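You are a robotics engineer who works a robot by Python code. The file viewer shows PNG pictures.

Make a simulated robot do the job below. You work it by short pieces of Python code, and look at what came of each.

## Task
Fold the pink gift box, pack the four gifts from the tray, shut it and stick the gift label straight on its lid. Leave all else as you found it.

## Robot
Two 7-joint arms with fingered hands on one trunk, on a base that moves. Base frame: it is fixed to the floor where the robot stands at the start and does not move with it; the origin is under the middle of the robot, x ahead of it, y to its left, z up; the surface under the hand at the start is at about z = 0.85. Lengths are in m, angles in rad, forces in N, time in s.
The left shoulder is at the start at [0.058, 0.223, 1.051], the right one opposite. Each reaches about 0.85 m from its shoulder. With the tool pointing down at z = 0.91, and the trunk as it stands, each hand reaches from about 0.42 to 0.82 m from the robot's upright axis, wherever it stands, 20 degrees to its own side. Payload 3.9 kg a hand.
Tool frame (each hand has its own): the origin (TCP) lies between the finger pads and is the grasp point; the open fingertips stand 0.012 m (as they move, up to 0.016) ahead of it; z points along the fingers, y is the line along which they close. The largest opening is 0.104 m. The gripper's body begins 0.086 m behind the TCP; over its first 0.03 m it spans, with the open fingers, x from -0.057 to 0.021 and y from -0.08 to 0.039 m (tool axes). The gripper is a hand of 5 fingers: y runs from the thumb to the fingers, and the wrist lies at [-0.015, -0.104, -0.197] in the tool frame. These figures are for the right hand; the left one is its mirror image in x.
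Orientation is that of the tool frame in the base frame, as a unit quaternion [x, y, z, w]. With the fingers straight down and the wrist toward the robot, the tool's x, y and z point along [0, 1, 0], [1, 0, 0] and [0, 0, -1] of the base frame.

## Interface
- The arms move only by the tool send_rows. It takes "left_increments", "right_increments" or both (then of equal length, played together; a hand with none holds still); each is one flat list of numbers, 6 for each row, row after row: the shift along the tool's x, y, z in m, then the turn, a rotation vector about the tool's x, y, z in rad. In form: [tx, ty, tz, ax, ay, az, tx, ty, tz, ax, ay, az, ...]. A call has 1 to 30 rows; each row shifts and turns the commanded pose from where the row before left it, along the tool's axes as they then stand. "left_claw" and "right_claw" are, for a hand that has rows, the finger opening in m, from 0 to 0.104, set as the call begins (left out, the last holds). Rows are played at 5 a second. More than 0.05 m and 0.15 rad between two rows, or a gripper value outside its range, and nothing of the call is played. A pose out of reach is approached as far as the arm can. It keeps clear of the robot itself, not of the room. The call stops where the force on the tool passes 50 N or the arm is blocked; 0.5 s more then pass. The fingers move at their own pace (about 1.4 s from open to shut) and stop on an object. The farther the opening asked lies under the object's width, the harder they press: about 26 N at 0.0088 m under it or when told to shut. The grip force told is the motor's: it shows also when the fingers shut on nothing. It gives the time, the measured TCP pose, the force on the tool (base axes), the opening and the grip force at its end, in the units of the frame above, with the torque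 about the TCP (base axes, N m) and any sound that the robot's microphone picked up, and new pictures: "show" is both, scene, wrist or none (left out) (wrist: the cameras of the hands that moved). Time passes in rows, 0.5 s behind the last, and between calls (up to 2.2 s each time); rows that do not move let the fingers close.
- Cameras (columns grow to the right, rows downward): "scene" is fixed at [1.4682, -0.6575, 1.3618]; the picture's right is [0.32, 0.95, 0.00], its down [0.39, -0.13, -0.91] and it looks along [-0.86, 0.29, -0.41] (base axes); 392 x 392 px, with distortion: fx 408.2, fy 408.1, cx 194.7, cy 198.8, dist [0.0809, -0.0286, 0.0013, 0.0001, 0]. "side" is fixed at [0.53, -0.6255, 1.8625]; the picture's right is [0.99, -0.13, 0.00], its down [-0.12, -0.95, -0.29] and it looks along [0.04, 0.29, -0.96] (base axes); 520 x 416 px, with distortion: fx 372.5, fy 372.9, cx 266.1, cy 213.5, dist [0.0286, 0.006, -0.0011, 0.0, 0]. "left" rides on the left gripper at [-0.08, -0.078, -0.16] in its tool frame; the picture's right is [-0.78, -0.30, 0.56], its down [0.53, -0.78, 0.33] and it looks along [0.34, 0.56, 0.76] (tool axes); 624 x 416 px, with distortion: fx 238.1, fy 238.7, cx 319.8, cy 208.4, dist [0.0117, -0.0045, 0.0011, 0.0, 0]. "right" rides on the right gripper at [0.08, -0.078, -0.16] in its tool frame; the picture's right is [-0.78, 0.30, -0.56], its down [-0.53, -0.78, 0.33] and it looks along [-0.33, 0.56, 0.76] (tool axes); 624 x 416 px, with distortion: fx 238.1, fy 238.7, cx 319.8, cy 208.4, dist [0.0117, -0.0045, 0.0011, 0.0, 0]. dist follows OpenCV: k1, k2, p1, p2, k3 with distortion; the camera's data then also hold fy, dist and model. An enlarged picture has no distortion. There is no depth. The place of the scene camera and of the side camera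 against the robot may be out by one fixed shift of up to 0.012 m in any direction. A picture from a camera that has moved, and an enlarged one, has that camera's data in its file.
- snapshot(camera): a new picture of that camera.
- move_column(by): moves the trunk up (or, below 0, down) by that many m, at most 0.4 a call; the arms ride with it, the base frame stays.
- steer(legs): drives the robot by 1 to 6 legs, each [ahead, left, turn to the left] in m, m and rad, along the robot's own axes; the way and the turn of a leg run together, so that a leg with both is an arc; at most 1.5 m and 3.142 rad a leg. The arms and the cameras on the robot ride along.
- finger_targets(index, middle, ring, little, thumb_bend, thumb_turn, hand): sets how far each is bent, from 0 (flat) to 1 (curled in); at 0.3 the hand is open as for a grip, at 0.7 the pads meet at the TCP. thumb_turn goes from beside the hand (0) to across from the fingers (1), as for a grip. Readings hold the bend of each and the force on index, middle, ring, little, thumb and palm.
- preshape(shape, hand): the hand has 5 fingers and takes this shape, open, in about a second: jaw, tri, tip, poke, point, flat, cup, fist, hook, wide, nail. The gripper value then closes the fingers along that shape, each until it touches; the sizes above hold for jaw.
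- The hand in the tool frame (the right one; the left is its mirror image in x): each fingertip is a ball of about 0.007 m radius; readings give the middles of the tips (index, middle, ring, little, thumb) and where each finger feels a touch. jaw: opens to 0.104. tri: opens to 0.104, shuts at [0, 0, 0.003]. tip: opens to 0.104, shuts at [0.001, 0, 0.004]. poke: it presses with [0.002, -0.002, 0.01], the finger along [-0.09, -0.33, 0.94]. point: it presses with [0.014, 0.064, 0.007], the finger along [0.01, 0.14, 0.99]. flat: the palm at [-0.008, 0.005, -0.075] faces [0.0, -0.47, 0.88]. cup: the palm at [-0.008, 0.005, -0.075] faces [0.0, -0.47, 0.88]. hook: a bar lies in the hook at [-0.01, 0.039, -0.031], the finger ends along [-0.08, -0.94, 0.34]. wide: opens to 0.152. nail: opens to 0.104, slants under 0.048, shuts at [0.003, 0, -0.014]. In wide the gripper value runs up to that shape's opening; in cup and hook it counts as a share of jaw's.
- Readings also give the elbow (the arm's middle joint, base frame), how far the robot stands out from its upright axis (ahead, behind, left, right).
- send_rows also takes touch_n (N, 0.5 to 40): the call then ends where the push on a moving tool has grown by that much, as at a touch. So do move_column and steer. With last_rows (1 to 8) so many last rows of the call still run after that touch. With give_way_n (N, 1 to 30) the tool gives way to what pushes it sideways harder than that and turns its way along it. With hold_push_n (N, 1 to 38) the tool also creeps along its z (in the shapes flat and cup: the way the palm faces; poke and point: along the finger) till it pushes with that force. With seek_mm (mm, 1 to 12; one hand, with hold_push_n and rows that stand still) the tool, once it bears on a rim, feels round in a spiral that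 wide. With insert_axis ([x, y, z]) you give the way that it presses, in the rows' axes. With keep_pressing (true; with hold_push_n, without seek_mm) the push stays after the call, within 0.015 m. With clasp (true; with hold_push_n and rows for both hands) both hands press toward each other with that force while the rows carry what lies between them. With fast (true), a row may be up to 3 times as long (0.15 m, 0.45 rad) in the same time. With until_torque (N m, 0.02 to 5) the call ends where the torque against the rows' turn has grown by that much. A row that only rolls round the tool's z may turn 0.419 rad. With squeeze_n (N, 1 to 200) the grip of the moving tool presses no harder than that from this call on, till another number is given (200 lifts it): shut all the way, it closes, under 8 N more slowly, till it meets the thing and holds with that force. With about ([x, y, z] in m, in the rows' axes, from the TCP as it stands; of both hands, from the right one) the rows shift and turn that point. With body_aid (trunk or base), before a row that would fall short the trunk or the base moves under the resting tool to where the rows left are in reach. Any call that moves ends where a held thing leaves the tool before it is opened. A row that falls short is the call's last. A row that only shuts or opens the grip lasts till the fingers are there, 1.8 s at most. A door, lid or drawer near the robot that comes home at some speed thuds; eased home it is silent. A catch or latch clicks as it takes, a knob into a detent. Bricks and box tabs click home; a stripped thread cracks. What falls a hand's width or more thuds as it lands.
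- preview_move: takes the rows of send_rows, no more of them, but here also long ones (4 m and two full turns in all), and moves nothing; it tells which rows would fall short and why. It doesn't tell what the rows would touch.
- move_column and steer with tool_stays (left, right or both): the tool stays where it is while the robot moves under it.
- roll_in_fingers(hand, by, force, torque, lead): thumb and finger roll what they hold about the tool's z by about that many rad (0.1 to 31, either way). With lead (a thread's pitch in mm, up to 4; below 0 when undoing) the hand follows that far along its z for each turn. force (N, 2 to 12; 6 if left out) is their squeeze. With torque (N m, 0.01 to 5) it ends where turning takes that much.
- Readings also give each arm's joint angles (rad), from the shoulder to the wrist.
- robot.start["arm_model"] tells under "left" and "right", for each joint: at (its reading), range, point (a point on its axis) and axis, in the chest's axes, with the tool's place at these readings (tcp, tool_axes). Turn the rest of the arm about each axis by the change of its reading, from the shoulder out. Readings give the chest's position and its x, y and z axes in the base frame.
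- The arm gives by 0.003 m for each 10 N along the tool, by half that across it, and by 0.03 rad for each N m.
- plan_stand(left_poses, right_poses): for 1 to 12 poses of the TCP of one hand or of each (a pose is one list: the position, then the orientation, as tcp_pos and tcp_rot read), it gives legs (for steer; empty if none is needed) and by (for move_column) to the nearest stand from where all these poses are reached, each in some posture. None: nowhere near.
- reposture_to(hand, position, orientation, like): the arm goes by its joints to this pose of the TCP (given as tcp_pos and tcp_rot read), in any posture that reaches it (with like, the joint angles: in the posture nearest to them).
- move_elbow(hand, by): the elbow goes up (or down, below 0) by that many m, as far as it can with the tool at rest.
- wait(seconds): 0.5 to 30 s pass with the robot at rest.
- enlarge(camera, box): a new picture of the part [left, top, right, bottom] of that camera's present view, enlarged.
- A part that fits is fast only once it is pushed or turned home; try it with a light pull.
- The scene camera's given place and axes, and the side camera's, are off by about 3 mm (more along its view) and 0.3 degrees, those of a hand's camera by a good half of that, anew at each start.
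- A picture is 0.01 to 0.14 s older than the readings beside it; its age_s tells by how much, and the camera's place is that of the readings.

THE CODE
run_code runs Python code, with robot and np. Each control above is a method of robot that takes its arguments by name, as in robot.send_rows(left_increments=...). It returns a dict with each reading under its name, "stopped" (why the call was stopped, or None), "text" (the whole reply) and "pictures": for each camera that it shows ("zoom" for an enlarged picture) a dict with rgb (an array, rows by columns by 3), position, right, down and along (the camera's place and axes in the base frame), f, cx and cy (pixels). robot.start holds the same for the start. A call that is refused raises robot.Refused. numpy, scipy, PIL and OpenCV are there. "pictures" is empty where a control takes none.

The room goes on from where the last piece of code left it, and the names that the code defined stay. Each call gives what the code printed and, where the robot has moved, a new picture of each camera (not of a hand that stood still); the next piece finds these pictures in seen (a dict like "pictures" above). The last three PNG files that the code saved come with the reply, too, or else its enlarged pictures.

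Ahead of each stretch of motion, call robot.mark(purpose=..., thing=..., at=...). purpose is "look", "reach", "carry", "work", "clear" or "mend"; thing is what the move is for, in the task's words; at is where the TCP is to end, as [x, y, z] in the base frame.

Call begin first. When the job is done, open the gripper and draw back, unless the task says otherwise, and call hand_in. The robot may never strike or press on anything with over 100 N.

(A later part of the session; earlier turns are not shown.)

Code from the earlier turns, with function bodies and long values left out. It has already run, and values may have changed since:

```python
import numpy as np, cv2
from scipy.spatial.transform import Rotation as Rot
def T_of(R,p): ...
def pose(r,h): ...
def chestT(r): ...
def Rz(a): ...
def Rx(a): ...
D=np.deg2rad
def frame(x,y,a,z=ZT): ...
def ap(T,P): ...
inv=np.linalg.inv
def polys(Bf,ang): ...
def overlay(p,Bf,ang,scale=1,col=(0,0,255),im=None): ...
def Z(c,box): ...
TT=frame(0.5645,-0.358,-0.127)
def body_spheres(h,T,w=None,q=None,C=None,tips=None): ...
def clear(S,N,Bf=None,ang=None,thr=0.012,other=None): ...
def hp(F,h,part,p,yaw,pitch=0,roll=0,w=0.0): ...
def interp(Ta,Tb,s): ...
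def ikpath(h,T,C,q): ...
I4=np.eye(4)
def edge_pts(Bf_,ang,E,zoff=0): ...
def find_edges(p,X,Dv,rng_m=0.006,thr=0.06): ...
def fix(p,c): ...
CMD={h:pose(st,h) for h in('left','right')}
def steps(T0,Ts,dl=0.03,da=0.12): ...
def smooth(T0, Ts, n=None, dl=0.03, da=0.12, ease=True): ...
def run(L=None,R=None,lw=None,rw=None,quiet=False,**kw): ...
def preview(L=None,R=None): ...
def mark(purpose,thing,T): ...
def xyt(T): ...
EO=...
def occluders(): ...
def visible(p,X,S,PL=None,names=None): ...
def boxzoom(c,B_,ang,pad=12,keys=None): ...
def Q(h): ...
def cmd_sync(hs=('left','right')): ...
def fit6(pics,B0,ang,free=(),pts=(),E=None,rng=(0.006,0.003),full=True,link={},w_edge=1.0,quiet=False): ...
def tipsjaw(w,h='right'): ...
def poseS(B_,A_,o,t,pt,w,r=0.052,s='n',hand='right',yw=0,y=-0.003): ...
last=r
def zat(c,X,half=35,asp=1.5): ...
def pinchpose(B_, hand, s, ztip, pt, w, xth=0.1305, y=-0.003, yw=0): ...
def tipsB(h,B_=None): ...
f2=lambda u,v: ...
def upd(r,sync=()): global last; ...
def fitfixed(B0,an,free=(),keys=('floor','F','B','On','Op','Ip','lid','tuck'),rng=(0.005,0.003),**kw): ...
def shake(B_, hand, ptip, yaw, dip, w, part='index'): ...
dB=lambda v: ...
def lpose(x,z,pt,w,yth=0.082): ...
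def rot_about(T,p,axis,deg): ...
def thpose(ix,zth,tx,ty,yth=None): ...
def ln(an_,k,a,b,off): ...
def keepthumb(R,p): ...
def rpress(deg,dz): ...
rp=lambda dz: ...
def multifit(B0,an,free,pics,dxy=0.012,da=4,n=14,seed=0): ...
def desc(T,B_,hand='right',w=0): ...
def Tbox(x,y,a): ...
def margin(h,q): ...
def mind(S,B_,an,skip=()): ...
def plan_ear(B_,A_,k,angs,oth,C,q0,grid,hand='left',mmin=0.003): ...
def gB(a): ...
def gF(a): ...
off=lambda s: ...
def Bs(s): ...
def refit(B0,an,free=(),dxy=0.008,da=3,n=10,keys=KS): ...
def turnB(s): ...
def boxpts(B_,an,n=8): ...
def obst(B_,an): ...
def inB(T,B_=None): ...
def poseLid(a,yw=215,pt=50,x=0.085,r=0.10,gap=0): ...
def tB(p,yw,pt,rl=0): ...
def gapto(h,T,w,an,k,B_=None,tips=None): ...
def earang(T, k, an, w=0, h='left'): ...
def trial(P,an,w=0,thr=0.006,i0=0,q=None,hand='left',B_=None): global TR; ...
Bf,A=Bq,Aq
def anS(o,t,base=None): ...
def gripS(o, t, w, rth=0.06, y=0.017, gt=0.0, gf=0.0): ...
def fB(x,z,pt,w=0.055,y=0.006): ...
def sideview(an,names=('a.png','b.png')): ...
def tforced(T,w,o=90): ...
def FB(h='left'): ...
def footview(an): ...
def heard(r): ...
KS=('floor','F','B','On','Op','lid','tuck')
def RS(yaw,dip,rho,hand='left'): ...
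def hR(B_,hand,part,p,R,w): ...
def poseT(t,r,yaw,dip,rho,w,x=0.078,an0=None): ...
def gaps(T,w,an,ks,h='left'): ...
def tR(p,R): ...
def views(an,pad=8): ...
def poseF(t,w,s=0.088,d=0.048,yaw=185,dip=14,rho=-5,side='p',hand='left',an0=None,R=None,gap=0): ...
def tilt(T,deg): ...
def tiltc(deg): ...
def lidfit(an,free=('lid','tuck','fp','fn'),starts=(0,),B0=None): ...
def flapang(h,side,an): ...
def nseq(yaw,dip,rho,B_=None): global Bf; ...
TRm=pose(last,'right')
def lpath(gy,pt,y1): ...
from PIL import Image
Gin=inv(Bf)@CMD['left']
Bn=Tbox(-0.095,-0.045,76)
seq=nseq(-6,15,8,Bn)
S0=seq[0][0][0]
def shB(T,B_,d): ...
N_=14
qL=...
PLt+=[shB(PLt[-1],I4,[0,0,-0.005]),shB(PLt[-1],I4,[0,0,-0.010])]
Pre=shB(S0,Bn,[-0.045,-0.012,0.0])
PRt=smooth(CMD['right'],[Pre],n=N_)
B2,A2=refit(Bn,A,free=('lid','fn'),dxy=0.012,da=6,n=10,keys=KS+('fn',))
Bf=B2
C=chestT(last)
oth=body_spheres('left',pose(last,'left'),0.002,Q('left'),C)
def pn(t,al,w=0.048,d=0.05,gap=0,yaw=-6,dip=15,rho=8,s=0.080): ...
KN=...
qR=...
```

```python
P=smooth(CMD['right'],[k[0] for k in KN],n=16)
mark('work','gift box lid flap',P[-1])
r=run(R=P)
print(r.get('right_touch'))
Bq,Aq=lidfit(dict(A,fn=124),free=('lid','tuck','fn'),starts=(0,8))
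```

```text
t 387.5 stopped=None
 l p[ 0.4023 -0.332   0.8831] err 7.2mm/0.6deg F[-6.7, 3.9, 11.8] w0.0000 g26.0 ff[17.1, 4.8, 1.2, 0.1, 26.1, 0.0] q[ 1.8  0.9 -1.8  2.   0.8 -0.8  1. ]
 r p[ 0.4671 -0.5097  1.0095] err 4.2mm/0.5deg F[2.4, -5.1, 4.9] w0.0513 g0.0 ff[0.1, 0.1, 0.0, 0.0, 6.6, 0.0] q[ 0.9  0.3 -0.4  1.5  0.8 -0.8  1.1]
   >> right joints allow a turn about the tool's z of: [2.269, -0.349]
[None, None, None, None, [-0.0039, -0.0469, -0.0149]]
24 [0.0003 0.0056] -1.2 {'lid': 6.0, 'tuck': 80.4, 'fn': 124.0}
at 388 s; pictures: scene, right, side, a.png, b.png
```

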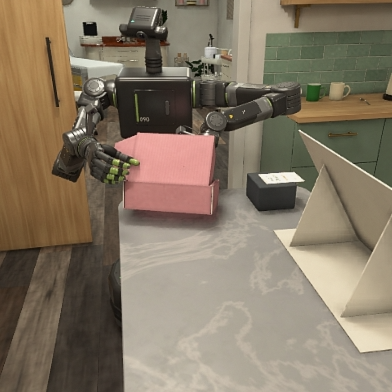

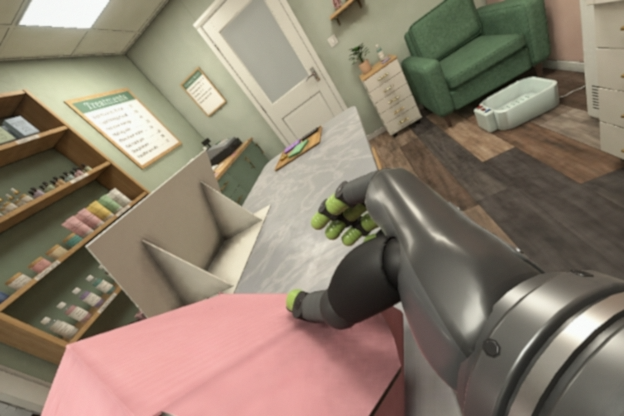

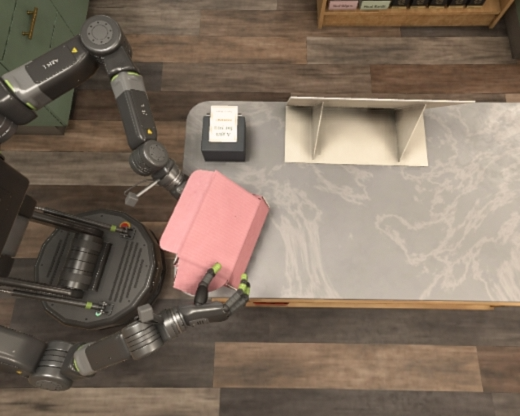

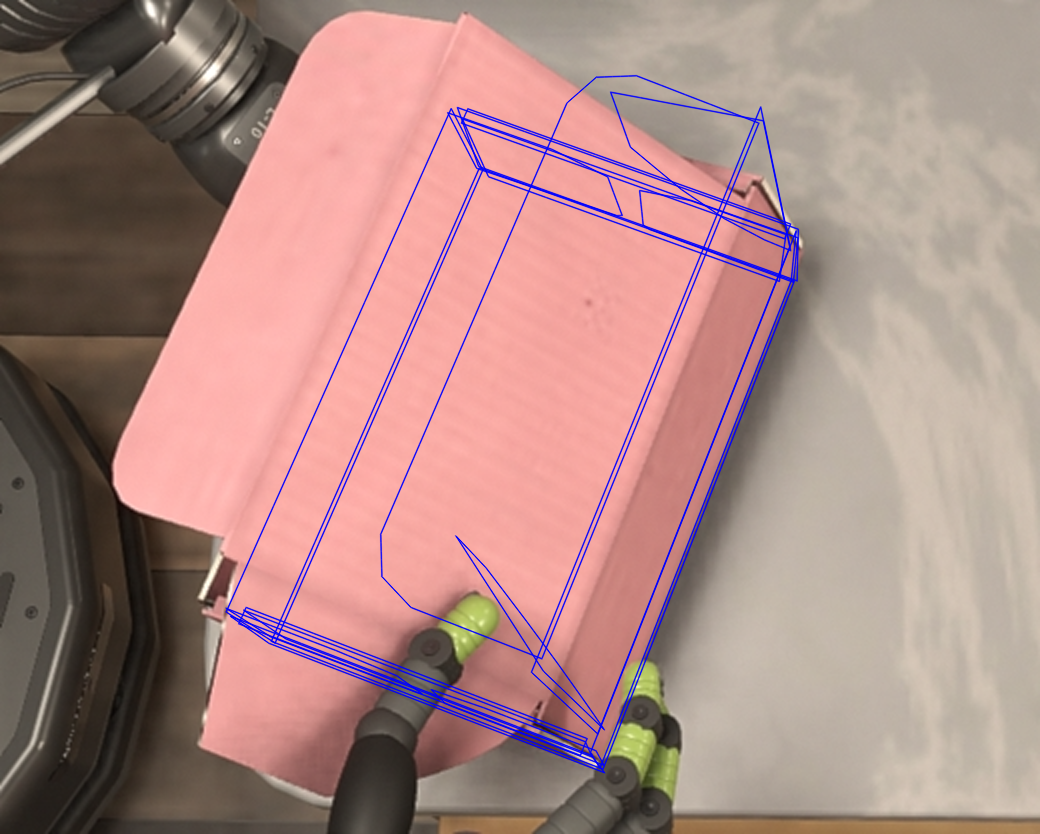

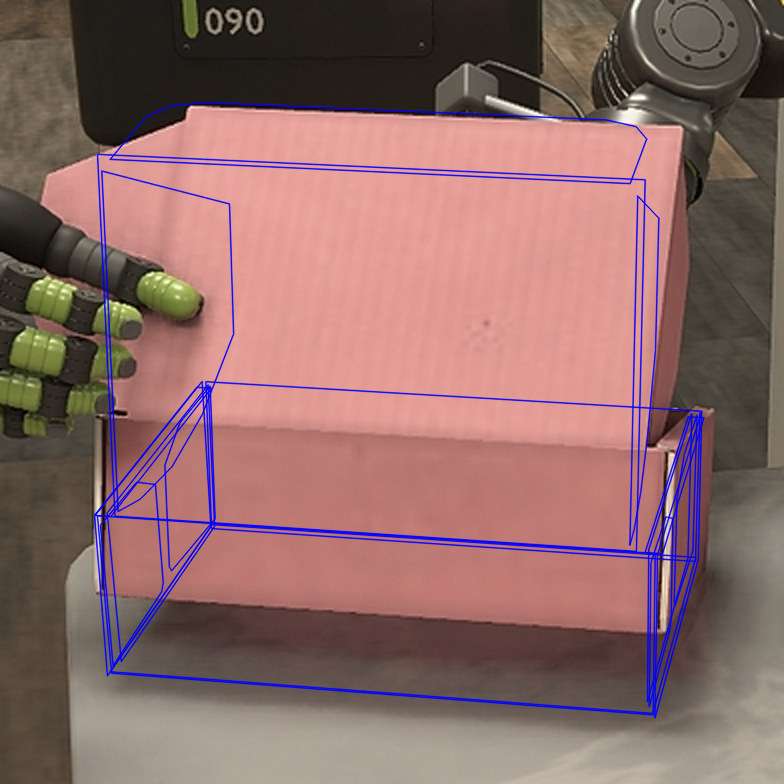

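```python
def tipB(B_,deg,y0=0.078): return B_@T_of(np.eye(3),[0,y0,0])@T_of(Rx(-D(deg)),[0,0,0])@T_of(np.eye(3),[0,-y0,0])
pics=[Z('side',[150,160,285,310]),Z('scene',[90,115,235,235]),fix(robot.snapshot(camera='right')['pictures']['right'],'right')]
best=None
for tp in (10,14,18):
  for al in (20,28,36):
    Bq,Aq=fit6(pics[:2],tipB(Bf,tp),dict(A,lid=al,fn=10,tuck=62),free=('lid','tuck','fn'),full=True,rng=(0.012,0.006,0.003),quiet=True)
    X,Dv=edge_pts(Bq,Aq,EO); S=occluders(); sc=0
    for p in pics[:2]:
        ok=np.where(visible(p,X,S,polys(Bq,Aq),[e[0] for e in EO]))[0]; sc+=len(find_edges(p,X[ok],Dv[ok],0.0022))
    if best is None or sc>best[0]: best=(sc,Bq,Aq)
sc,Bq,Aq=best; d=inv(Bf)@Bq; print(sc,d[:3,3].round(4),Rot.from_matrix(d[:3,:3]).as_euler('ZYX',degrees=True).round(1),{k:round(float(Aq[k]),1) for k in('lid','tuck','fn')})
Image.fromarray(overlay(pics[0],Bq,Aq,2)).save('a.png'); Image.fromarray(overlay(pics[1],Bq,Aq,2)).save('b.png')
pl=fix(robot.snapshot(camera='left')['pictures']['left'],'left'); Image.fromarray(overlay(pl,Bq,Aq,2)).save('c.png')
print(last.get('left_touch'),last['left_finger forces'],last.get('left_contact_torque'),last.get('right_contact_torque'))
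```

```text
58 [ 0.0087 -0.0076  0.0245] [ -2.   -2.6 -19.1] {'lid': 37.7, 'tuck': 65.0, 'fn': -4.5}
[[-0.0057, 0.0004, 0.0037], [0.0108, -0.0054, 0.0021], [0.025, -0.0093, -0.001], None, [0.0017, -0.0057, 0.0019]] [17.1, 4.8, 1.2, 0.1, 26.1, 0.0] None None
at 388 s; pictures: a.png, b.png, c.png
```

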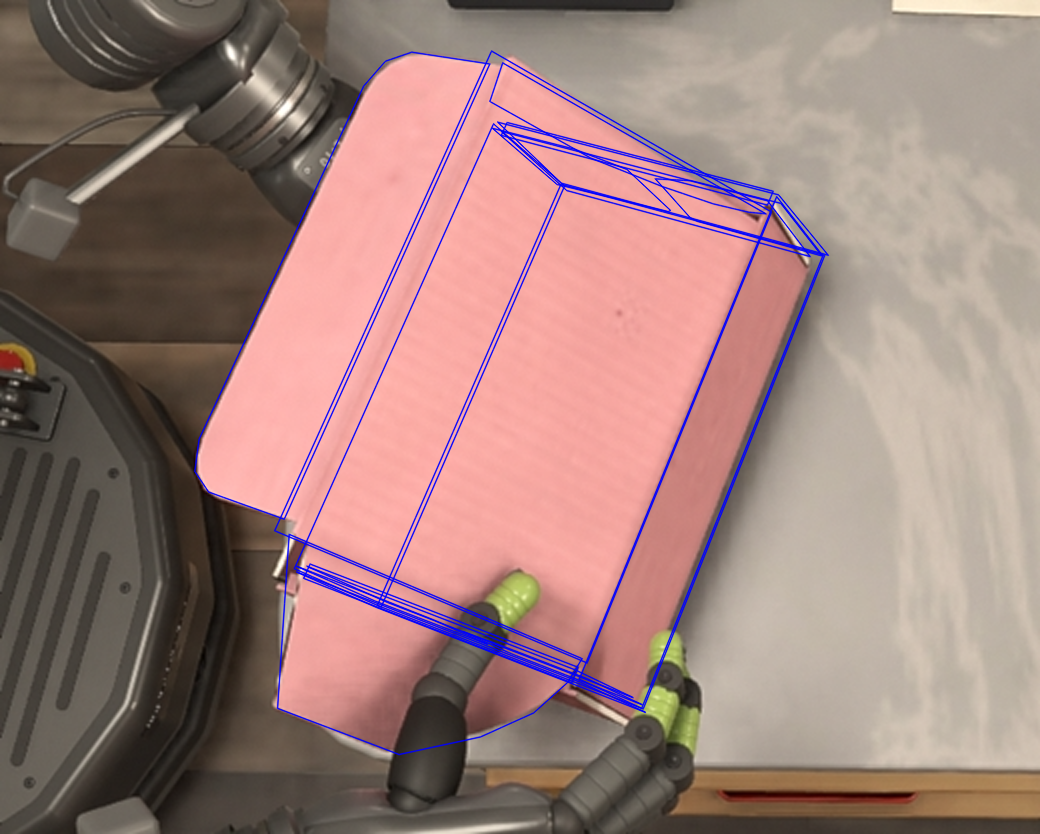

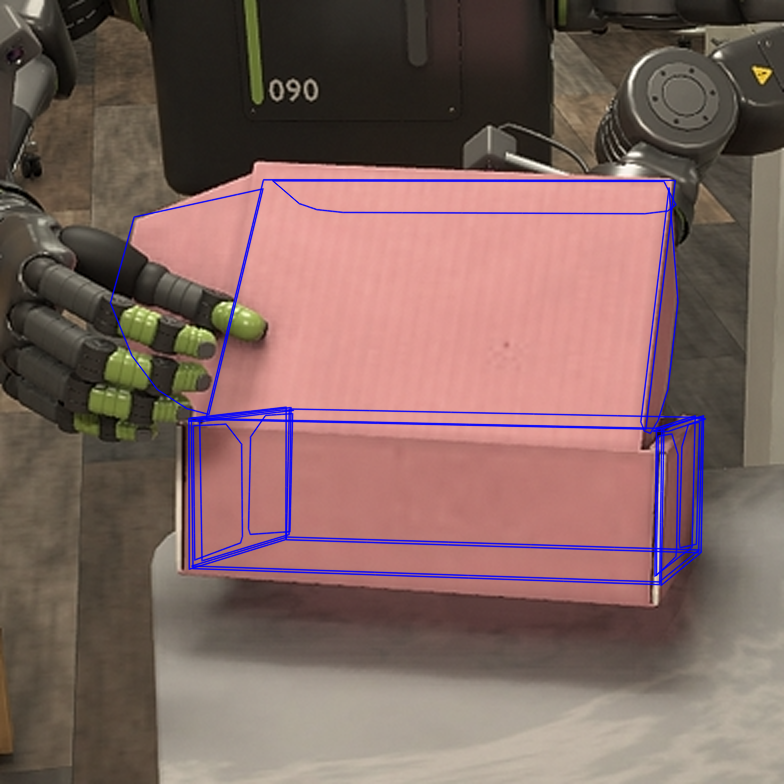

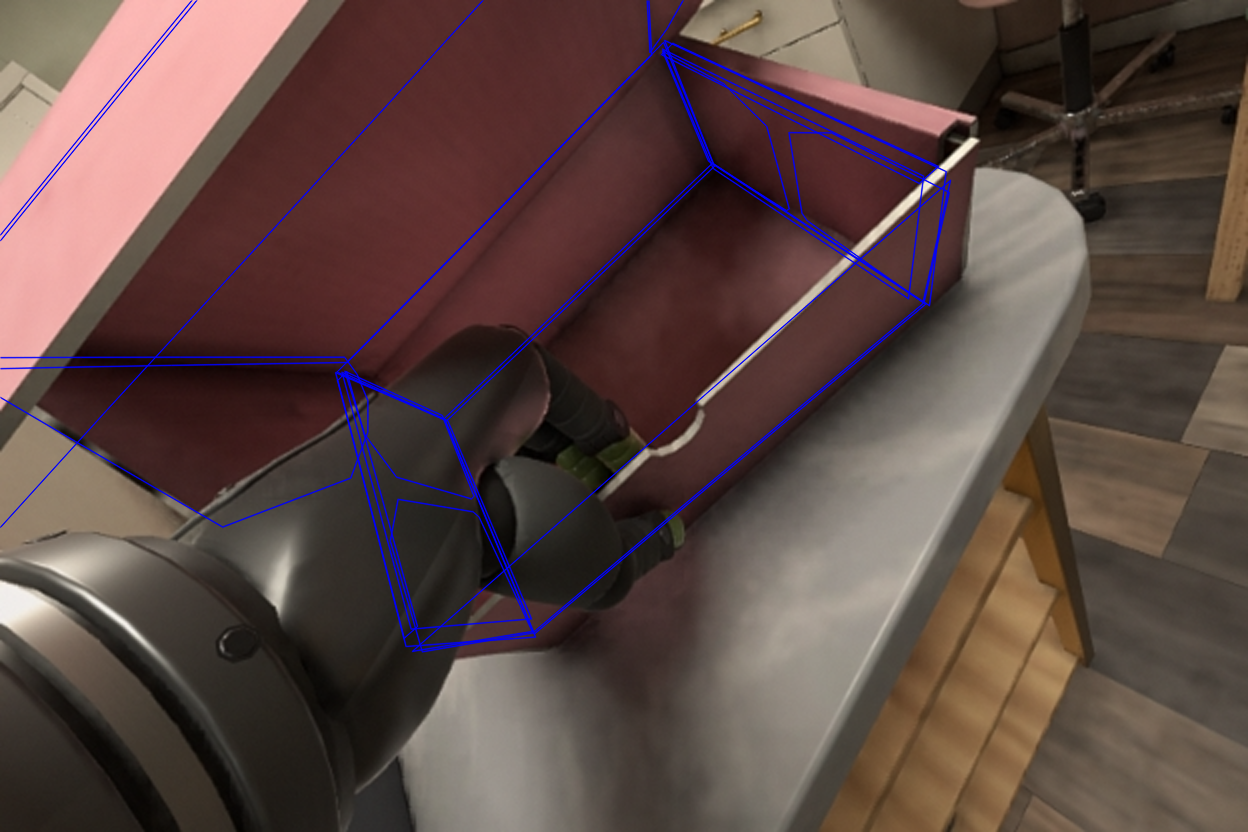

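```python
Bold=frame(0.41209818,-0.45256125,2.07617044)
Tb_=inv(Bold)@tilt(TRm,18)
Mx=np.diag([-1,1,1,1.])
GLp=Mx@Tb_@Mx
print(inB(Bf@Tb_),inB(Bf@GLp)); print(ap(GLp,tipsjaw(0.09,'left')).round(4))
C=chestT(last)
for yaw in (-90,-100,-110,-120):
  for pt in (-40,-48):
    G=hp(I4,'left','middle',[0.03,0.025,0.0085],yaw,pt,0,w=0.09)
    q=Q('left'); 
    for T in steps(CMD['left'],[Bf@G]): q,e,er=ikpath('left',T,C,q)
    a=[a for a in np.arange(-10,42,0.5) if gapto('left',Bf@G,0.09,dict(A,lid=a),'tuck')[0]<0.0097]
    print(yaw,pt,q.round(2),round(e*1000,1),'lid stop',a[:1],clear(*body_spheres('left',Bf@G,0.09,q,C),Bf,dict(A,lid=8),0.008), ap(G,tipsjaw(0.09,'left'))[:,2].round(4))
print(robot.start['arm_model']['left']['range'])
```

```text
([-0.0243, 0.0489, 0.0496], 'yaw -87', 'pitch -48') ([0.0243, 0.0489, 0.0496], 'yaw -93', 'pitch -48')
[[ 0.016   0.0168  0.0083]
 [ 0.033   0.0163  0.0077]
 [ 0.0499  0.0119  0.0093]
 [ 0.0645 -0.0021  0.021 ]
 [ 0.0267  0.0857  0.087 ]]
-90 -40 [ 1.78  0.24 -1.64  0.89  1.69 -1.63  0.48] 0.0 lid stop [np.float64(-8.5)] ['middleTip-table 1', 'middleTip-floor -1', 'thumb-F 4', 'wrist-tuck -36'] [0.0089 0.0085 0.0109 0.0247 0.0771]
-90 -48 [ 1.76  0.05 -1.65  0.48  1.72 -1.78  0.28] 0.0 lid stop [np.float64(-10.0)] ['middleTip-table 1', 'middleTip-floor -1', 'wrist-lid -4', 'wrist-tuck -40'] [0.0088 0.0085 0.0104 0.0224 0.0875]
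-100 -40 [ 1.79  0.23 -1.67  0.88  1.7  -1.62  0.31] 0.0 lid stop [np.float64(-8.5)] ['middleTip-table 1', 'middleTip-floor -2', 'thumb-F 5', 'wrist-tuck -36'] [0.0089 0.0085 0.0109 0.0247 0.0771]
-100 -48 [ 1.77  0.03 -1.68  0.47  1.72 -1.78  0.11] 0.0 lid stop [np.float64(-10.0)] ['middleTip-table 1', 'middleTip-floor -1', 'wrist-lid -4', 'wrist-tuck -40'] [0.0088 0.0085 0.0104 0.0224 0.0875]
-110 -40 [ 1.8   0.23 -1.68  0.88  1.7  -1.62  0.13] 0.0 lid stop [np.float64(-8.5)] ['middleTip-table 1', 'middleTip-floor -1', 'thumb-F 4', 'wrist-tuck -37'] [0.0089 0.0085 0.0109 0.0247 0.0771]
-110 -48 [ 1.77  0.03 -1.7   0.49  1.7  -1.77 -0.05] 0.0 lid stop [np.float64(-10.0)] ['middleTip-table 1', 'middleTip-floor -2', 'wrist-lid -3', 'wrist-tuck -40'] [0.0088 0.0085 0.0104 0.0224 0.0875]
-120 -40 [ 1.79  0.23 -1.67  0.88  1.69 -1.62 -0.04] 0.0 lid stop [np.float64(-8.5)] ['middleTip-table 1', 'middleTip-floor -1', 'thumb-F 2', 'wrist-tuck -37'] [0.0089 0.0085 0.0109 0.0247 0.0771]
-120 -48 [ 1.78  0.03 -1.7   0.53  1.68 -1.77 -0.2 ] 0.0 lid stop [np.float64(-10.0)] ['middleTip-table 1', 'middleTip-floor -1', 'thumbTip-F 6', 'wrist-lid -0', 'wrist-tuck -41'] [0.0088 0.0085 0.0104 0.0224 0.0875]
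[[-1.15192, 2.96706], [-0.40143, 2.56563], [-2.56563, 2.56563], [0.03491, 2.51327], [-2.86234, 2.86234], [-2.00713, 2.00713], [-3.00197, 3.00197]]
at 388 s; pictures: none, as the robot has not moved
```

```python
Tb_=inv(Bold)@TRm; GLp=Mx@Tb_@Mx
print(inB(Bf@Tb_),inB(Bf@GLp)); print(ap(GLp,tipsjaw(0.09,'left')).round(4))
def lidstop(G,w=0.09,h='left'): return [float(a) for a in np.arange(-10,42,0.5) if gapto(h,Bf@G,w,dict(A,lid=a),'tuck')[0]<0.0097][:1]
print(lidstop(GLp))
for yaw in (-93,-102,-110):
  for pt,y_ in ((-30,0.0227),(-26,0.015),(-32,0.0227)):
    G=hp(I4,'left','middle',[0.035,y_,0.0085],yaw,pt,0,w=0.09)
    q=Q('left'); 
    for T in steps(CMD['left'],[Bf@G]): q,e,er=ikpath('left',T,C,q)
    print(yaw,pt,q.round(2),round(e*1000,1),'lid stop',lidstop(G),clear(*body_spheres('left',Bf@G,0.09,q,C),Bf,dict(A,lid=8),0.008), ap(G,tipsjaw(0.09,'left'))[:,2].round(4))
print([k for k in last.keys() if k.startswith('left')])
```

```text
([-0.0243, 0.0617, 0.0393], 'yaw -87', 'pitch -30') ([0.0243, 0.0617, 0.0393], 'yaw -93', 'pitch -30')
[[0.016  0.0184 0.01  ]
 [0.033  0.0178 0.0095]
 [0.0499 0.0141 0.0123]
 [0.0645 0.0043 0.0278]
 [0.0267 0.1083 0.0635]]
[3.0]
-93 -30 [ 1.8   0.39 -1.65  1.19  1.6  -1.46  0.58] 0.0 lid stop [5.0] ['middleTip-table 1', 'middleTip-floor -1', 'thumb-F 3', 'wrist-tuck 0'] [0.0089 0.0085 0.0115 0.027  0.0623]
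-93 -26 [ 1.79  0.43 -1.64  1.25  1.55 -1.41  0.62] 0.0 lid stop [8.0] ['middleTip-table 1', 'middleTip-floor -1', 'thumb-F -2'] [0.0089 0.0085 0.0117 0.0278 0.0559]
-93 -32 [ 1.8   0.37 -1.66  1.13  1.63 -1.49  0.55] 0.0 lid stop [2.0] ['middleTip-table 1', 'middleTip-floor -1', 'thumb-F 3', 'wrist-tuck -8'] [0.0089 0.0085 0.0114 0.0266 0.0654]
-102 -30 [ 1.8   0.4  -1.66  1.18  1.63 -1.45  0.41] 0.0 lid stop [4.5] ['middleTip-table 1', 'middleTip-floor -1', 'thumb-F 3', 'wrist-tuck -1'] [0.0089 0.0085 0.0115 0.027  0.0623]
-102 -26 [ 1.8   0.43 -1.67  1.24  1.6  -1.38  0.44] 0.0 lid stop [7.5] ['middleTip-table 1', 'middleTip-floor -1', 'thumb-F -1', 'wrist-tuck 8'] [0.0089 0.0085 0.0117 0.0278 0.0559]
-102 -32 [ 1.8   0.37 -1.66  1.13  1.65 -1.48  0.38] 0.0 lid stop [1.5] ['middleTip-table 1', 'middleTip-floor -1', 'thumb-F 3', 'wrist-tuck -9'] [0.0089 0.0085 0.0114 0.0266 0.0654]
-110 -30 [ 1.8   0.4  -1.66  1.17  1.65 -1.44  0.25] 0.0 lid stop [4.0] ['middleTip-table 1', 'middleTip-floor -2', 'thumb-F 2', 'wrist-tuck -3'] [0.0089 0.0085 0.0115 0.027  0.0623]
-110 -26 [ 1.8   0.44 -1.68  1.22  1.63 -1.37  0.27] 0.0 lid stop [6.5] ['middleTip-table 1', 'middleTip-floor -1', 'thumb-F -3', 'wrist-tuck 5'] [0.0089 0.0085 0.0117 0.0278 0.0559]
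-110 -32 [ 1.8   0.37 -1.67  1.11  1.66 -1.48  0.23] 0.0 lid stop [1.0] ['middleTip-table 1', 'middleTip-floor -1', 'thumb-F 2', 'wrist-tuck -10'] [0.0089 0.0085 0.0114 0.0266 0.0654]
['left_tcp_pos', 'left_tcp_rot', 'left_contact_force', 'left_wrist_torque', 'left_grip_width', 'left_grasp_force', 'left_shape', 'left_bend', 'left_finger forces', 'left_fingertips', 'left_touch', 'left_joint angles', 'left_elbow']
at 388 s; pictures: none, as the robot has not moved
```

```python
T0=CMD['right']; Bk=pn(-2,9,d=0.054,gap=0.022)[0]
print(ap(inv(Bf),ap(T0,tipsjaw(0.048,'right')))[4].round(3),ap(inv(Bf),ap(Bk,tipsjaw(0.048,'right')))[4].round(3))
PR_=smooth(T0,[shB(T0,Bf,[-0.012,-0.028,0.003]),shB(T0,Bf,[-0.04,-0.054,0.003]),Bk],n=9)
L0=CMD['left']
PL_=[shB(L0,I4,[0,0,z]) for z in (0.0,0.003,0.006,0.0085,0.0085,0.0085,0.0085,0.0085,0.0085)]
mark('mend','gift box lid flap',Bk)
r=run(L=PL_,R=PR_,rw=0.052)
B3,A3=refit(Bf,dict(A,lid=11),free=('lid','fn','tuck'),dxy=0.012,da=6,n=10,keys=KS+('fn',))
```

```text
[-0.089 -0.026  0.151] [-0.16  -0.101  0.16 ]
t 390.4 stopped=None
 l p[ 0.4056 -0.332   0.8842] err 1.0mm/0.5deg F[1.5, 0.5, 2.3] w0.0000 g26.0 ff[15.1, 5.2, 4.1, 0.1, 24.7, 0.0] q[ 1.8  0.9 -1.8  2.   0.9 -0.8  1. ]
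 r p[ 0.5019 -0.6051  1.0157] err 1.4mm/0.6deg F[-0.3, 0.0, 0.5] w0.0529 g0.1 ff[0.0, 0.0, 0.0, 0.0, 0.0, 0.0] q[ 1.1  0.3 -0.4  1.2  1.2 -0.7  0.8]
   >> left joints allow a turn about the tool's z of: [0.349, -2.269]
   >> right joints allow a turn about the tool's z of: [1.571, -1.047]
fit [ 0.4601 -0.3939  0.85  ] zyx [59.8 -0.   0. ] {'lid': 8.8, 'fn': 8.3, 'tuck': 71.4} n [20, 57] med 0.55 pts 
T -0.0991 -0.0486 67.2
at 390 s; pictures: scene, right, side, a.png, b.png
```

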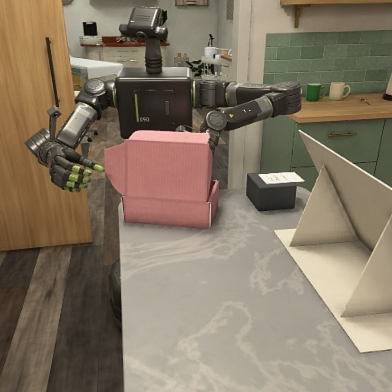

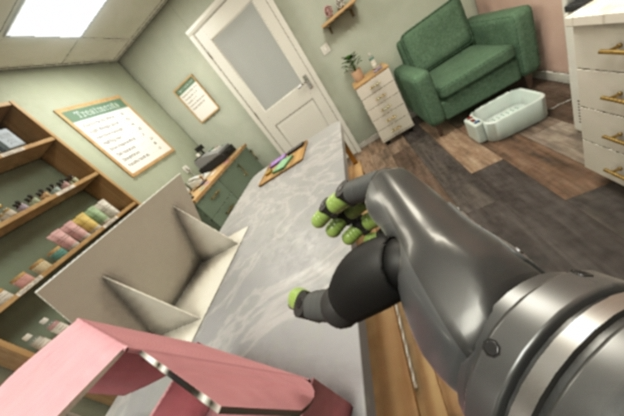

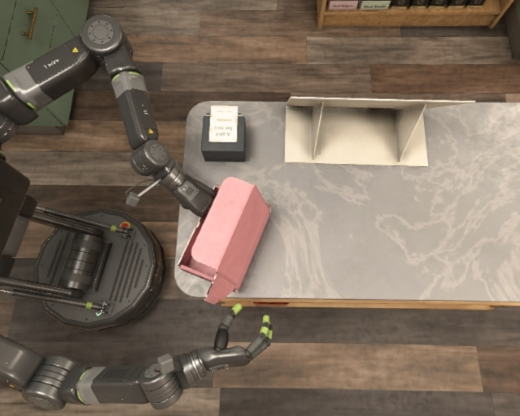

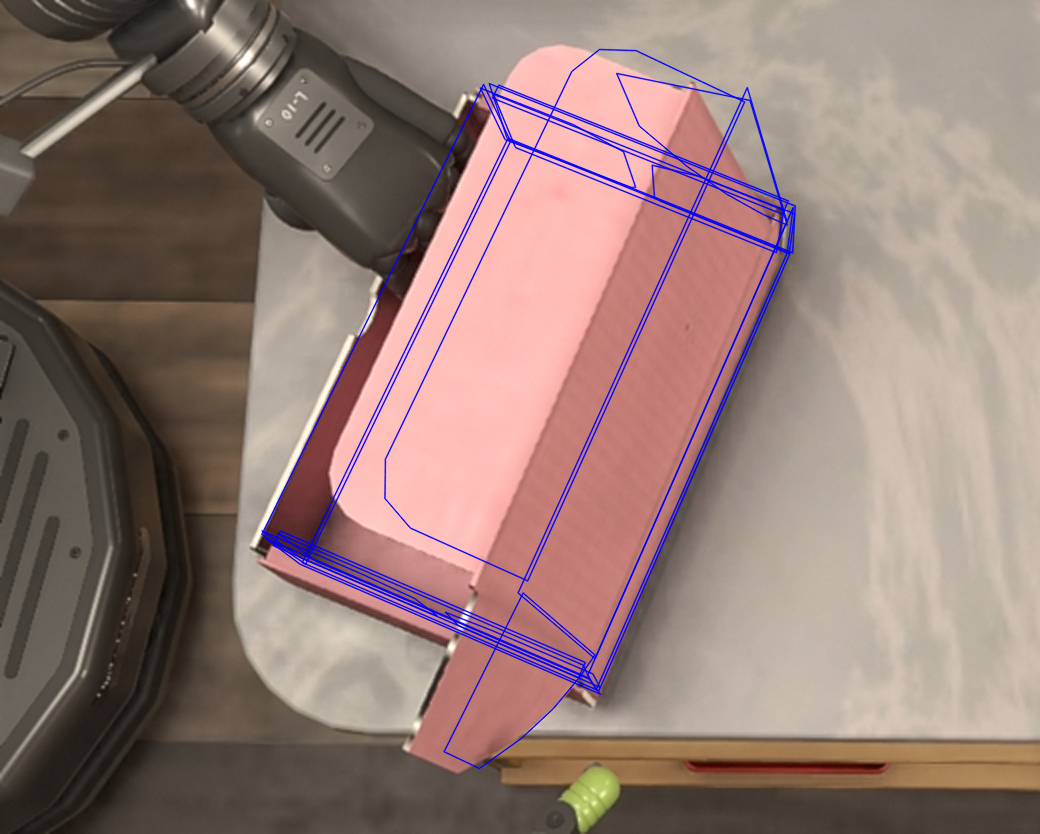

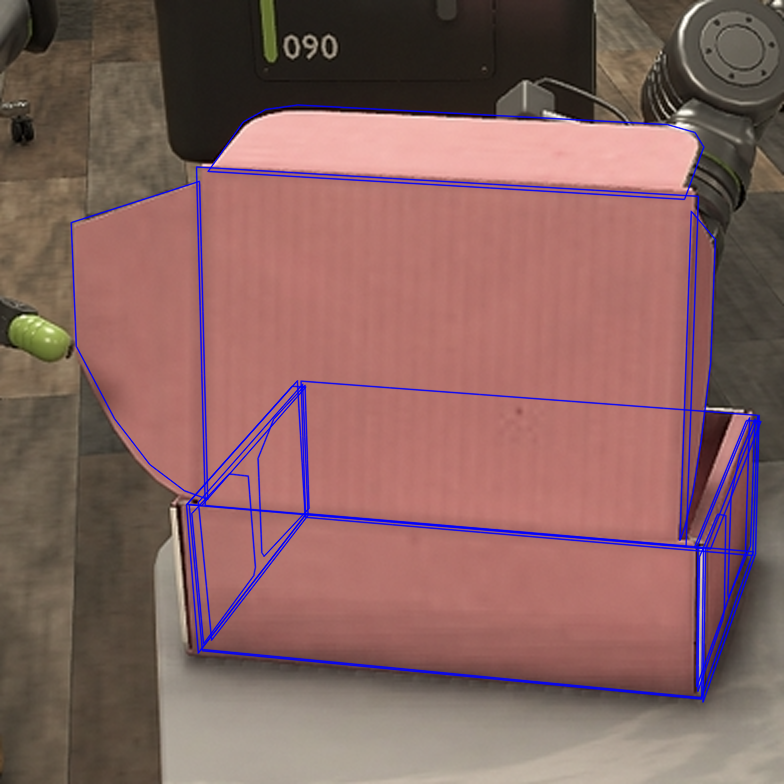

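```python
Bg=Bf@frame(0,0.002,D(-3.5))
Bq,Aq=lidfit(dict(A,lid=17,fn=2),free=('lid','tuck','fn'),starts=(-2,0,3),B0=Bg)
pics=[boxzoom('side',Bq,Aq,keys=KS+('fp','fn'),pad=10),boxzoom('scene',Bq,Aq,keys=KS+('fp','fn'),pad=10)]
B6,A6=fit6(pics,Bq,Aq,free=('lid','tuck','fn'),full=True,rng=(0.004,0.003))
pl=fix(robot.snapshot(camera='left')['pictures']['left'],'left'); Image.fromarray(overlay(pl,Bq,Aq,2)).save('c.png')
```

```text
0 [-0.     0.002] -3.5 {'lid': 15.0, 'tuck': 65.0, 'fn': 2.0}
fit [ 0.456  -0.3982  1.7   ] zyx [59.8  0.   0. ] {'lid': 15.0, 'tuck': 65.0, 'fn': 2.0} n [0, 0] med 0.00 pts
at 390 s; pictures: a.png, b.png, c.png
```

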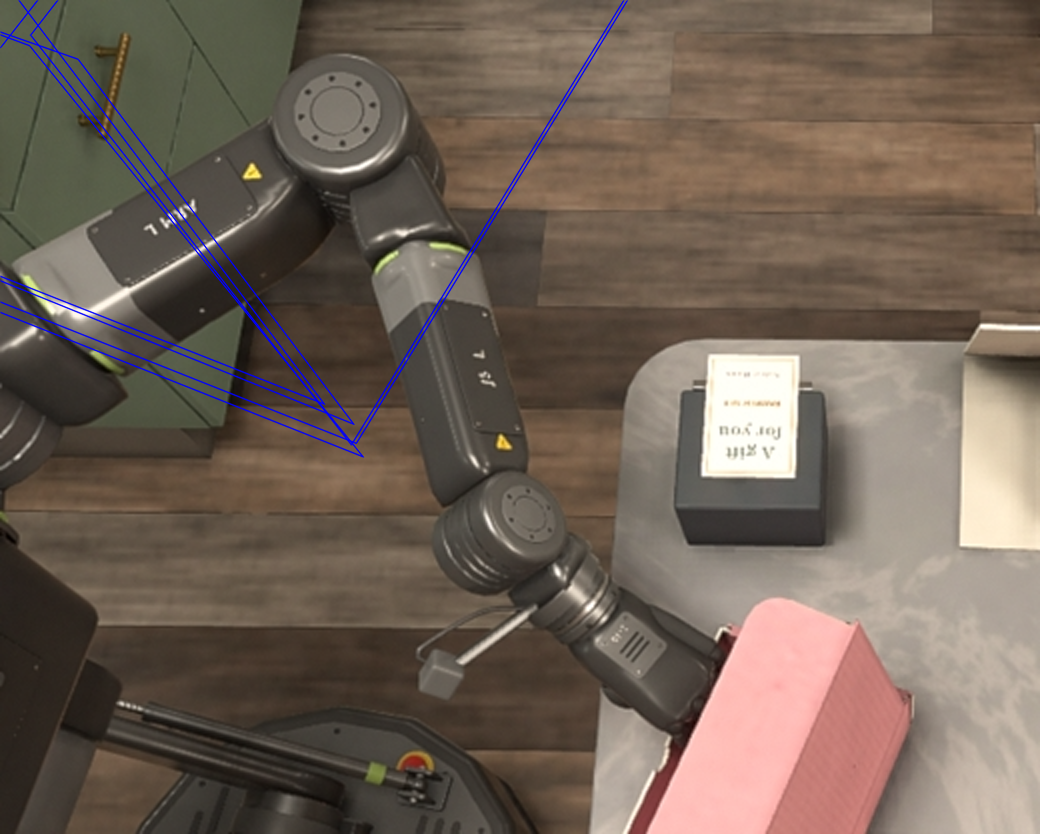

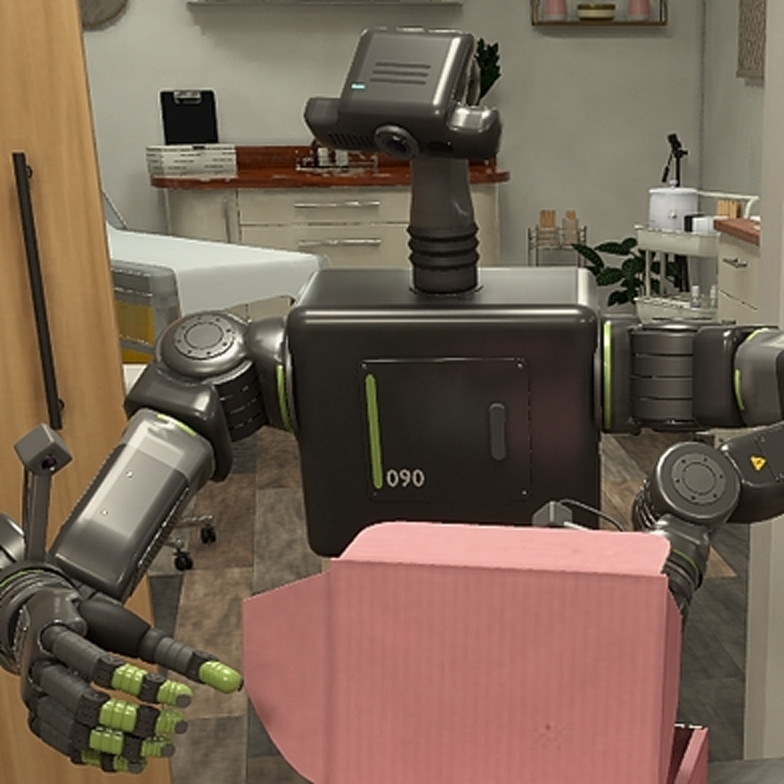

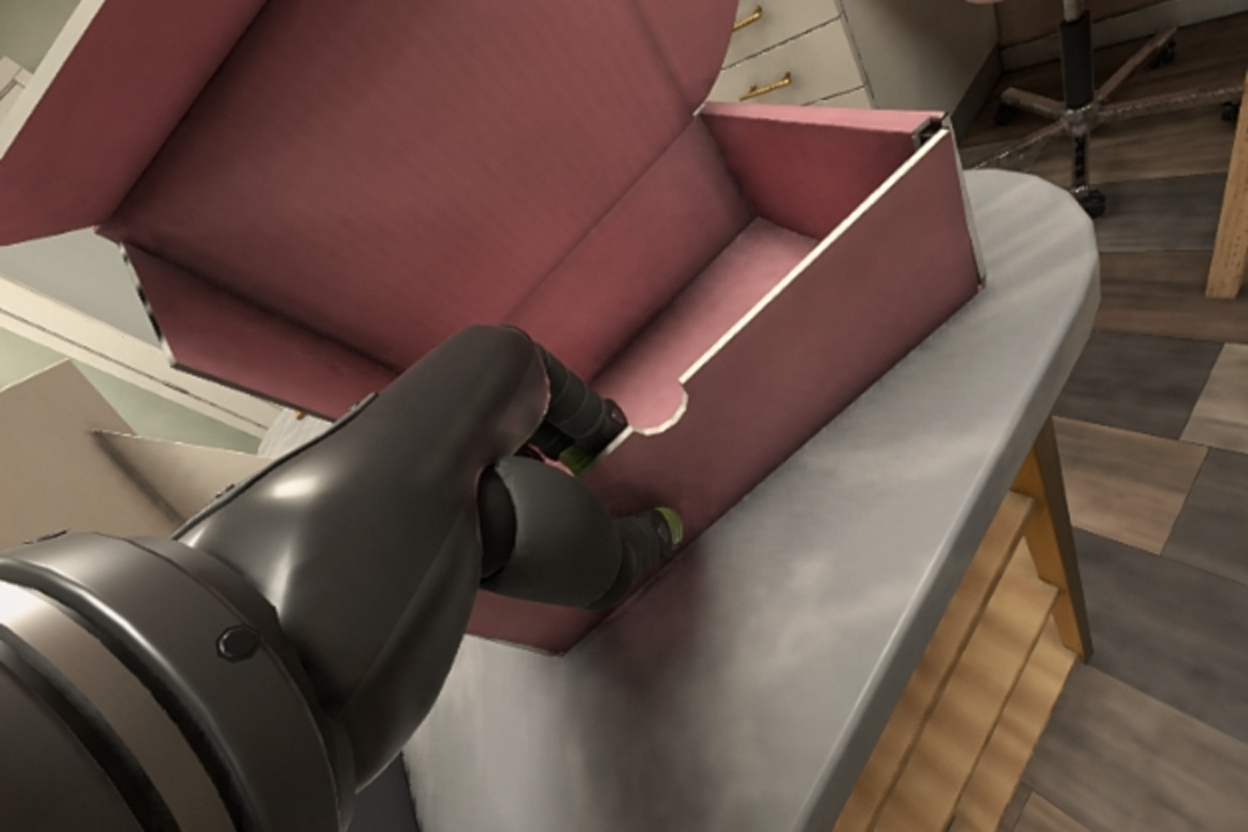

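```python
def dxy(x,y,deg=0): return T_of(Rz(D(deg)),[x,y,0])
Bg=Bf@dxy(0,0.002,-3.5)
Bq,Aq=lidfit(dict(A,lid=16,fn=2),free=('lid','tuck','fn'),starts=(-2,0,3),B0=Bg)
pics=[boxzoom('side',Bq,Aq,keys=KS+('fp','fn'),pad=10),boxzoom('scene',Bq,Aq,keys=KS+('fp','fn'),pad=10)]
B6,A6=fit6(pics,Bq,Aq,free=('lid','tuck','fn'),full=True,rng=(0.004,0.003))
pl=fix(robot.snapshot(camera='left')['pictures']['left'],'left'); Image.fromarray(overlay(pl,Bq,Aq,2)).save('c.png')
```

```text
105 [0.0014 0.0019] -2.5 {'lid': 16.8, 'tuck': 64.8, 'fn': 6.5}
fit [ 0.4594 -0.3946  0.8494] zyx [60.5 -1.1 -1.6] {'lid': 14.8, 'tuck': 66.4, 'fn': 4.9} n [49, 57] med 0.50 pts
at 390 s; pictures: a.png, b.png, c.png
```

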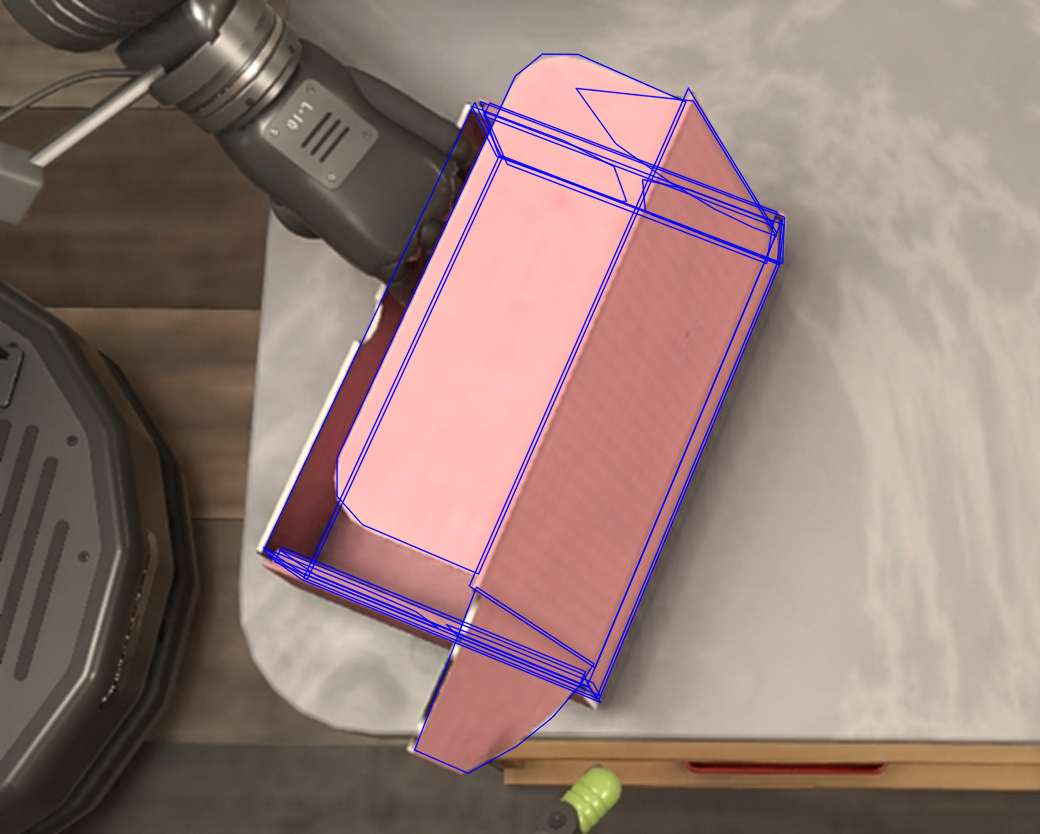

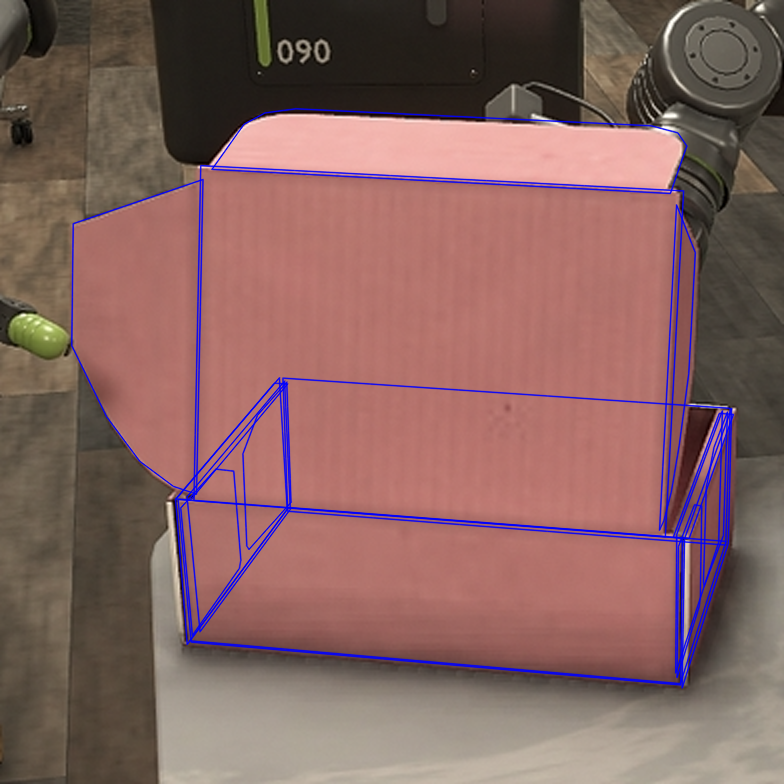

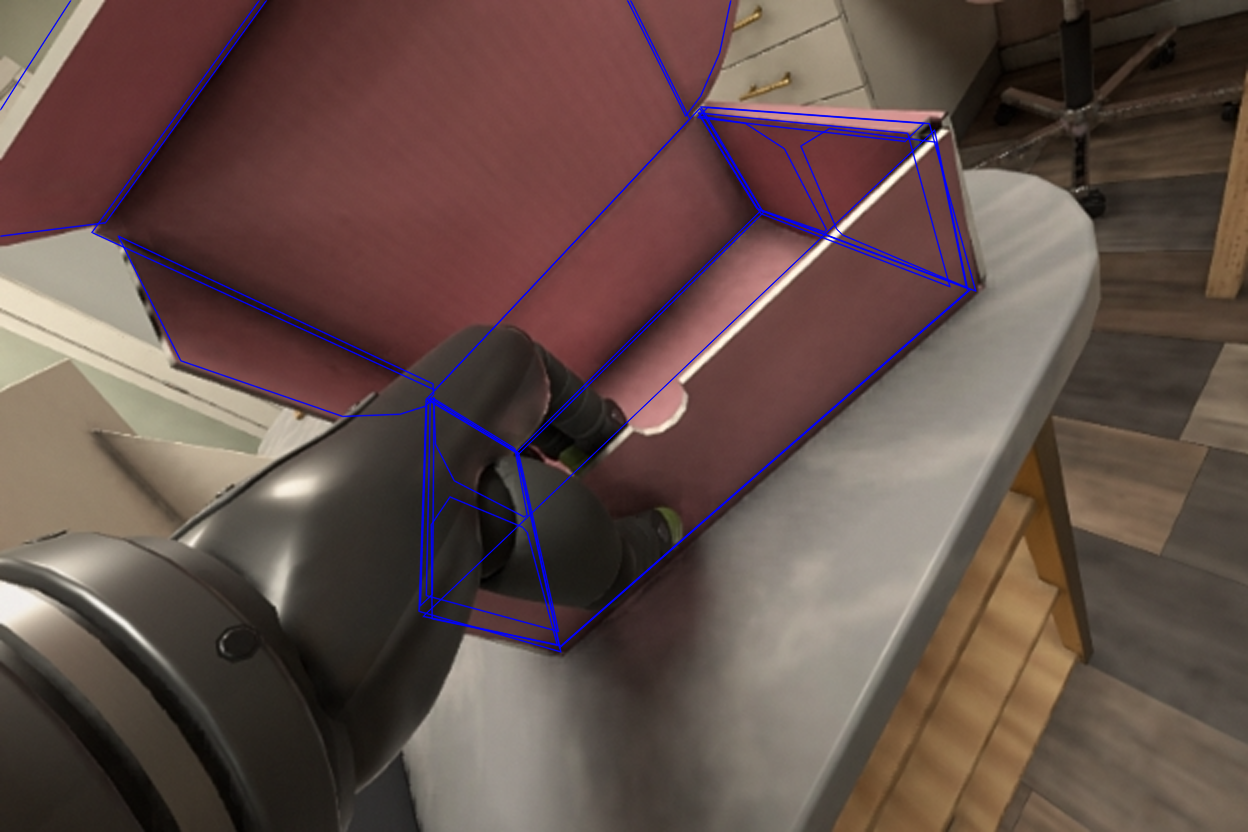

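```python
Bf=Bq; A.update(lid=16,fn=6,tuck=65)
cmd_sync(('left',))
def gl(pt,z,y=0.019,yaw=-98): return hp(Bf,'left','middle',[0.036,y,z],yaw,pt,0,w=0.09)
PL_=smooth(CMD['left'],[gl(-13,0.016,y=0.021)],n=7)+[gl(-16,0.008,0.020),gl(-19,0.001),gl(-23,-0.004),gl(-27,-0.0055),gl(-30,-0.0055)]
C=chestT(last); oth=body_spheres('right',pose(last,'right'),0.052,Q('right'),C)
q=trial(PL_,A,w=lambda i:min(0.09,0.0148*(i+1)),thr=0.004); preview(L=PL_)
```

```text
left cmd-meas [-1.2 -0.3  0.2]
q4max 1.92 [(0, ['thumbTip-F 2'], 0), (7, ['middleTip-table 1', 'middleTip-floor -2', 'thumb-F 0'], 0), (8, ['middleTip-table -6', 'indexTip-floor -8', 'thumb-F -6'], 0), (9, ['middleTip-table -11', 'ringTip-floor -6', 'thumb-F -7', 'wrist-tuck 2'], 0), (10, ['middleTip-table -13', 'ringTip-floor -5', 'thumb-F -10', 'wrist-tuck -14'], 0), (11, ['middleTip-table -13', 'middle-floor -5', 'thumb-F -8', 'wrist-tuck -26'], 0)]
every row is in reach
at 390 s; pictures: scene, side
```

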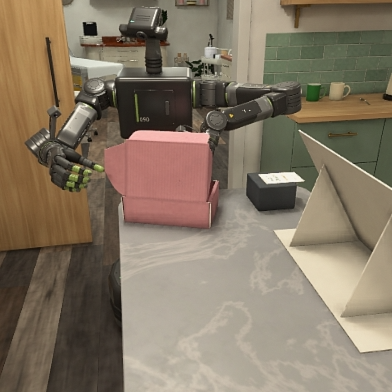

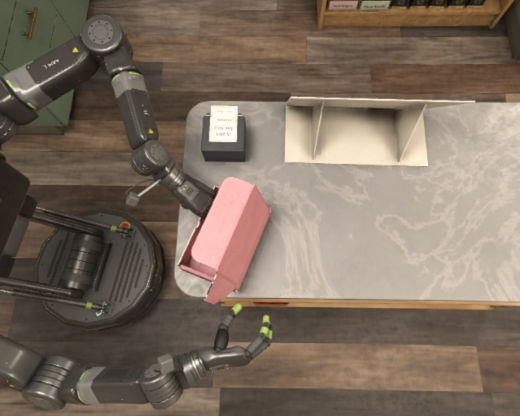

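```python
def gl(pt,z,y=0.019,yaw=-98,w=0.10): return hp(Bf,'left','middle',[0.036,y,z],yaw,pt,0,w=w)
print([gaps(gl(pt,0.0085,y),0.10,dict(A,lid=12),('F','tuck')) for pt,y in((-16,0.021),(-22,0.020),(-27,0.019),(-31,0.019))],gaps(Bf@GLp,0.09,dict(A,lid=12),('F','tuck')))
PL_=smooth(CMD['left'],[gl(-15,0.016,y=0.021)],n=7)+[gl(-18,0.008,0.021),gl(-21,0.001,0.020),gl(-25,-0.004),gl(-29,-0.0055),gl(-31,-0.0055)]
mark('mend','gift box (hold its floor down, back the lid)',gl(-31,0.0085))
r=run(L=PL_,lw=0.10)
print(r.get('left_touch')); print(tipsB('left').round(4))
Bq,Aq=lidfit(dict(A,lid=13),free=('lid','tuck','fn'),starts=(-3,0,3))
```

```text
[{'F': 'thumb 7', 'tuck': 'wrist 49'}, {'F': 'thumb 8', 'tuck': 'wrist 24'}, {'F': 'thumb 7', 'tuck': 'wrist 3'}, {'F': 'thumb 9', 'tuck': 'wrist -11'}] {'F': 'thumb 0', 'tuck': 'wrist -13'}
t 393.3 stopped=None
 l p[ 0.4165 -0.3395  0.8892] err 12.4mm/2.6deg F[-0.3, 2.7, 24.1] w0.0952 g0.0 ff[8.3, 15.2, 0.1, 0.0, 0.1, 0.0] q[ 1.9  0.4 -1.8  1.2  1.8 -1.3  0.4]
 r p[ 0.5017 -0.6053  1.0157] err 1.2mm/0.5deg F[0.5, 0.2, 0.4] w0.0529 g0.1 ff[0.1, 0.1, 0.0, 0.0, 0.1, 0.0] q[ 1.1  0.3 -0.4  1.2  1.2 -0.7  0.7]
   >> left joints allow a turn about the tool's z of: [1.047, -1.745]
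[[-0.0104, 0.0606, 0.0085], [0.0086, 0.055, 0.0119], None, None, None]
[[0.0179 0.018  0.01  ]
 [0.0358 0.0178 0.0101]
 [0.0501 0.0097 0.0122]
 [0.0664 0.001  0.0285]
 [0.0376 0.1139 0.0652]]
87 [0.0013 0.0005] 0.3 {'lid': 13.6, 'tuck': 65.1, 'fn': 6.1}
at 393 s; pictures: scene, left, side, a.png, b.png
```

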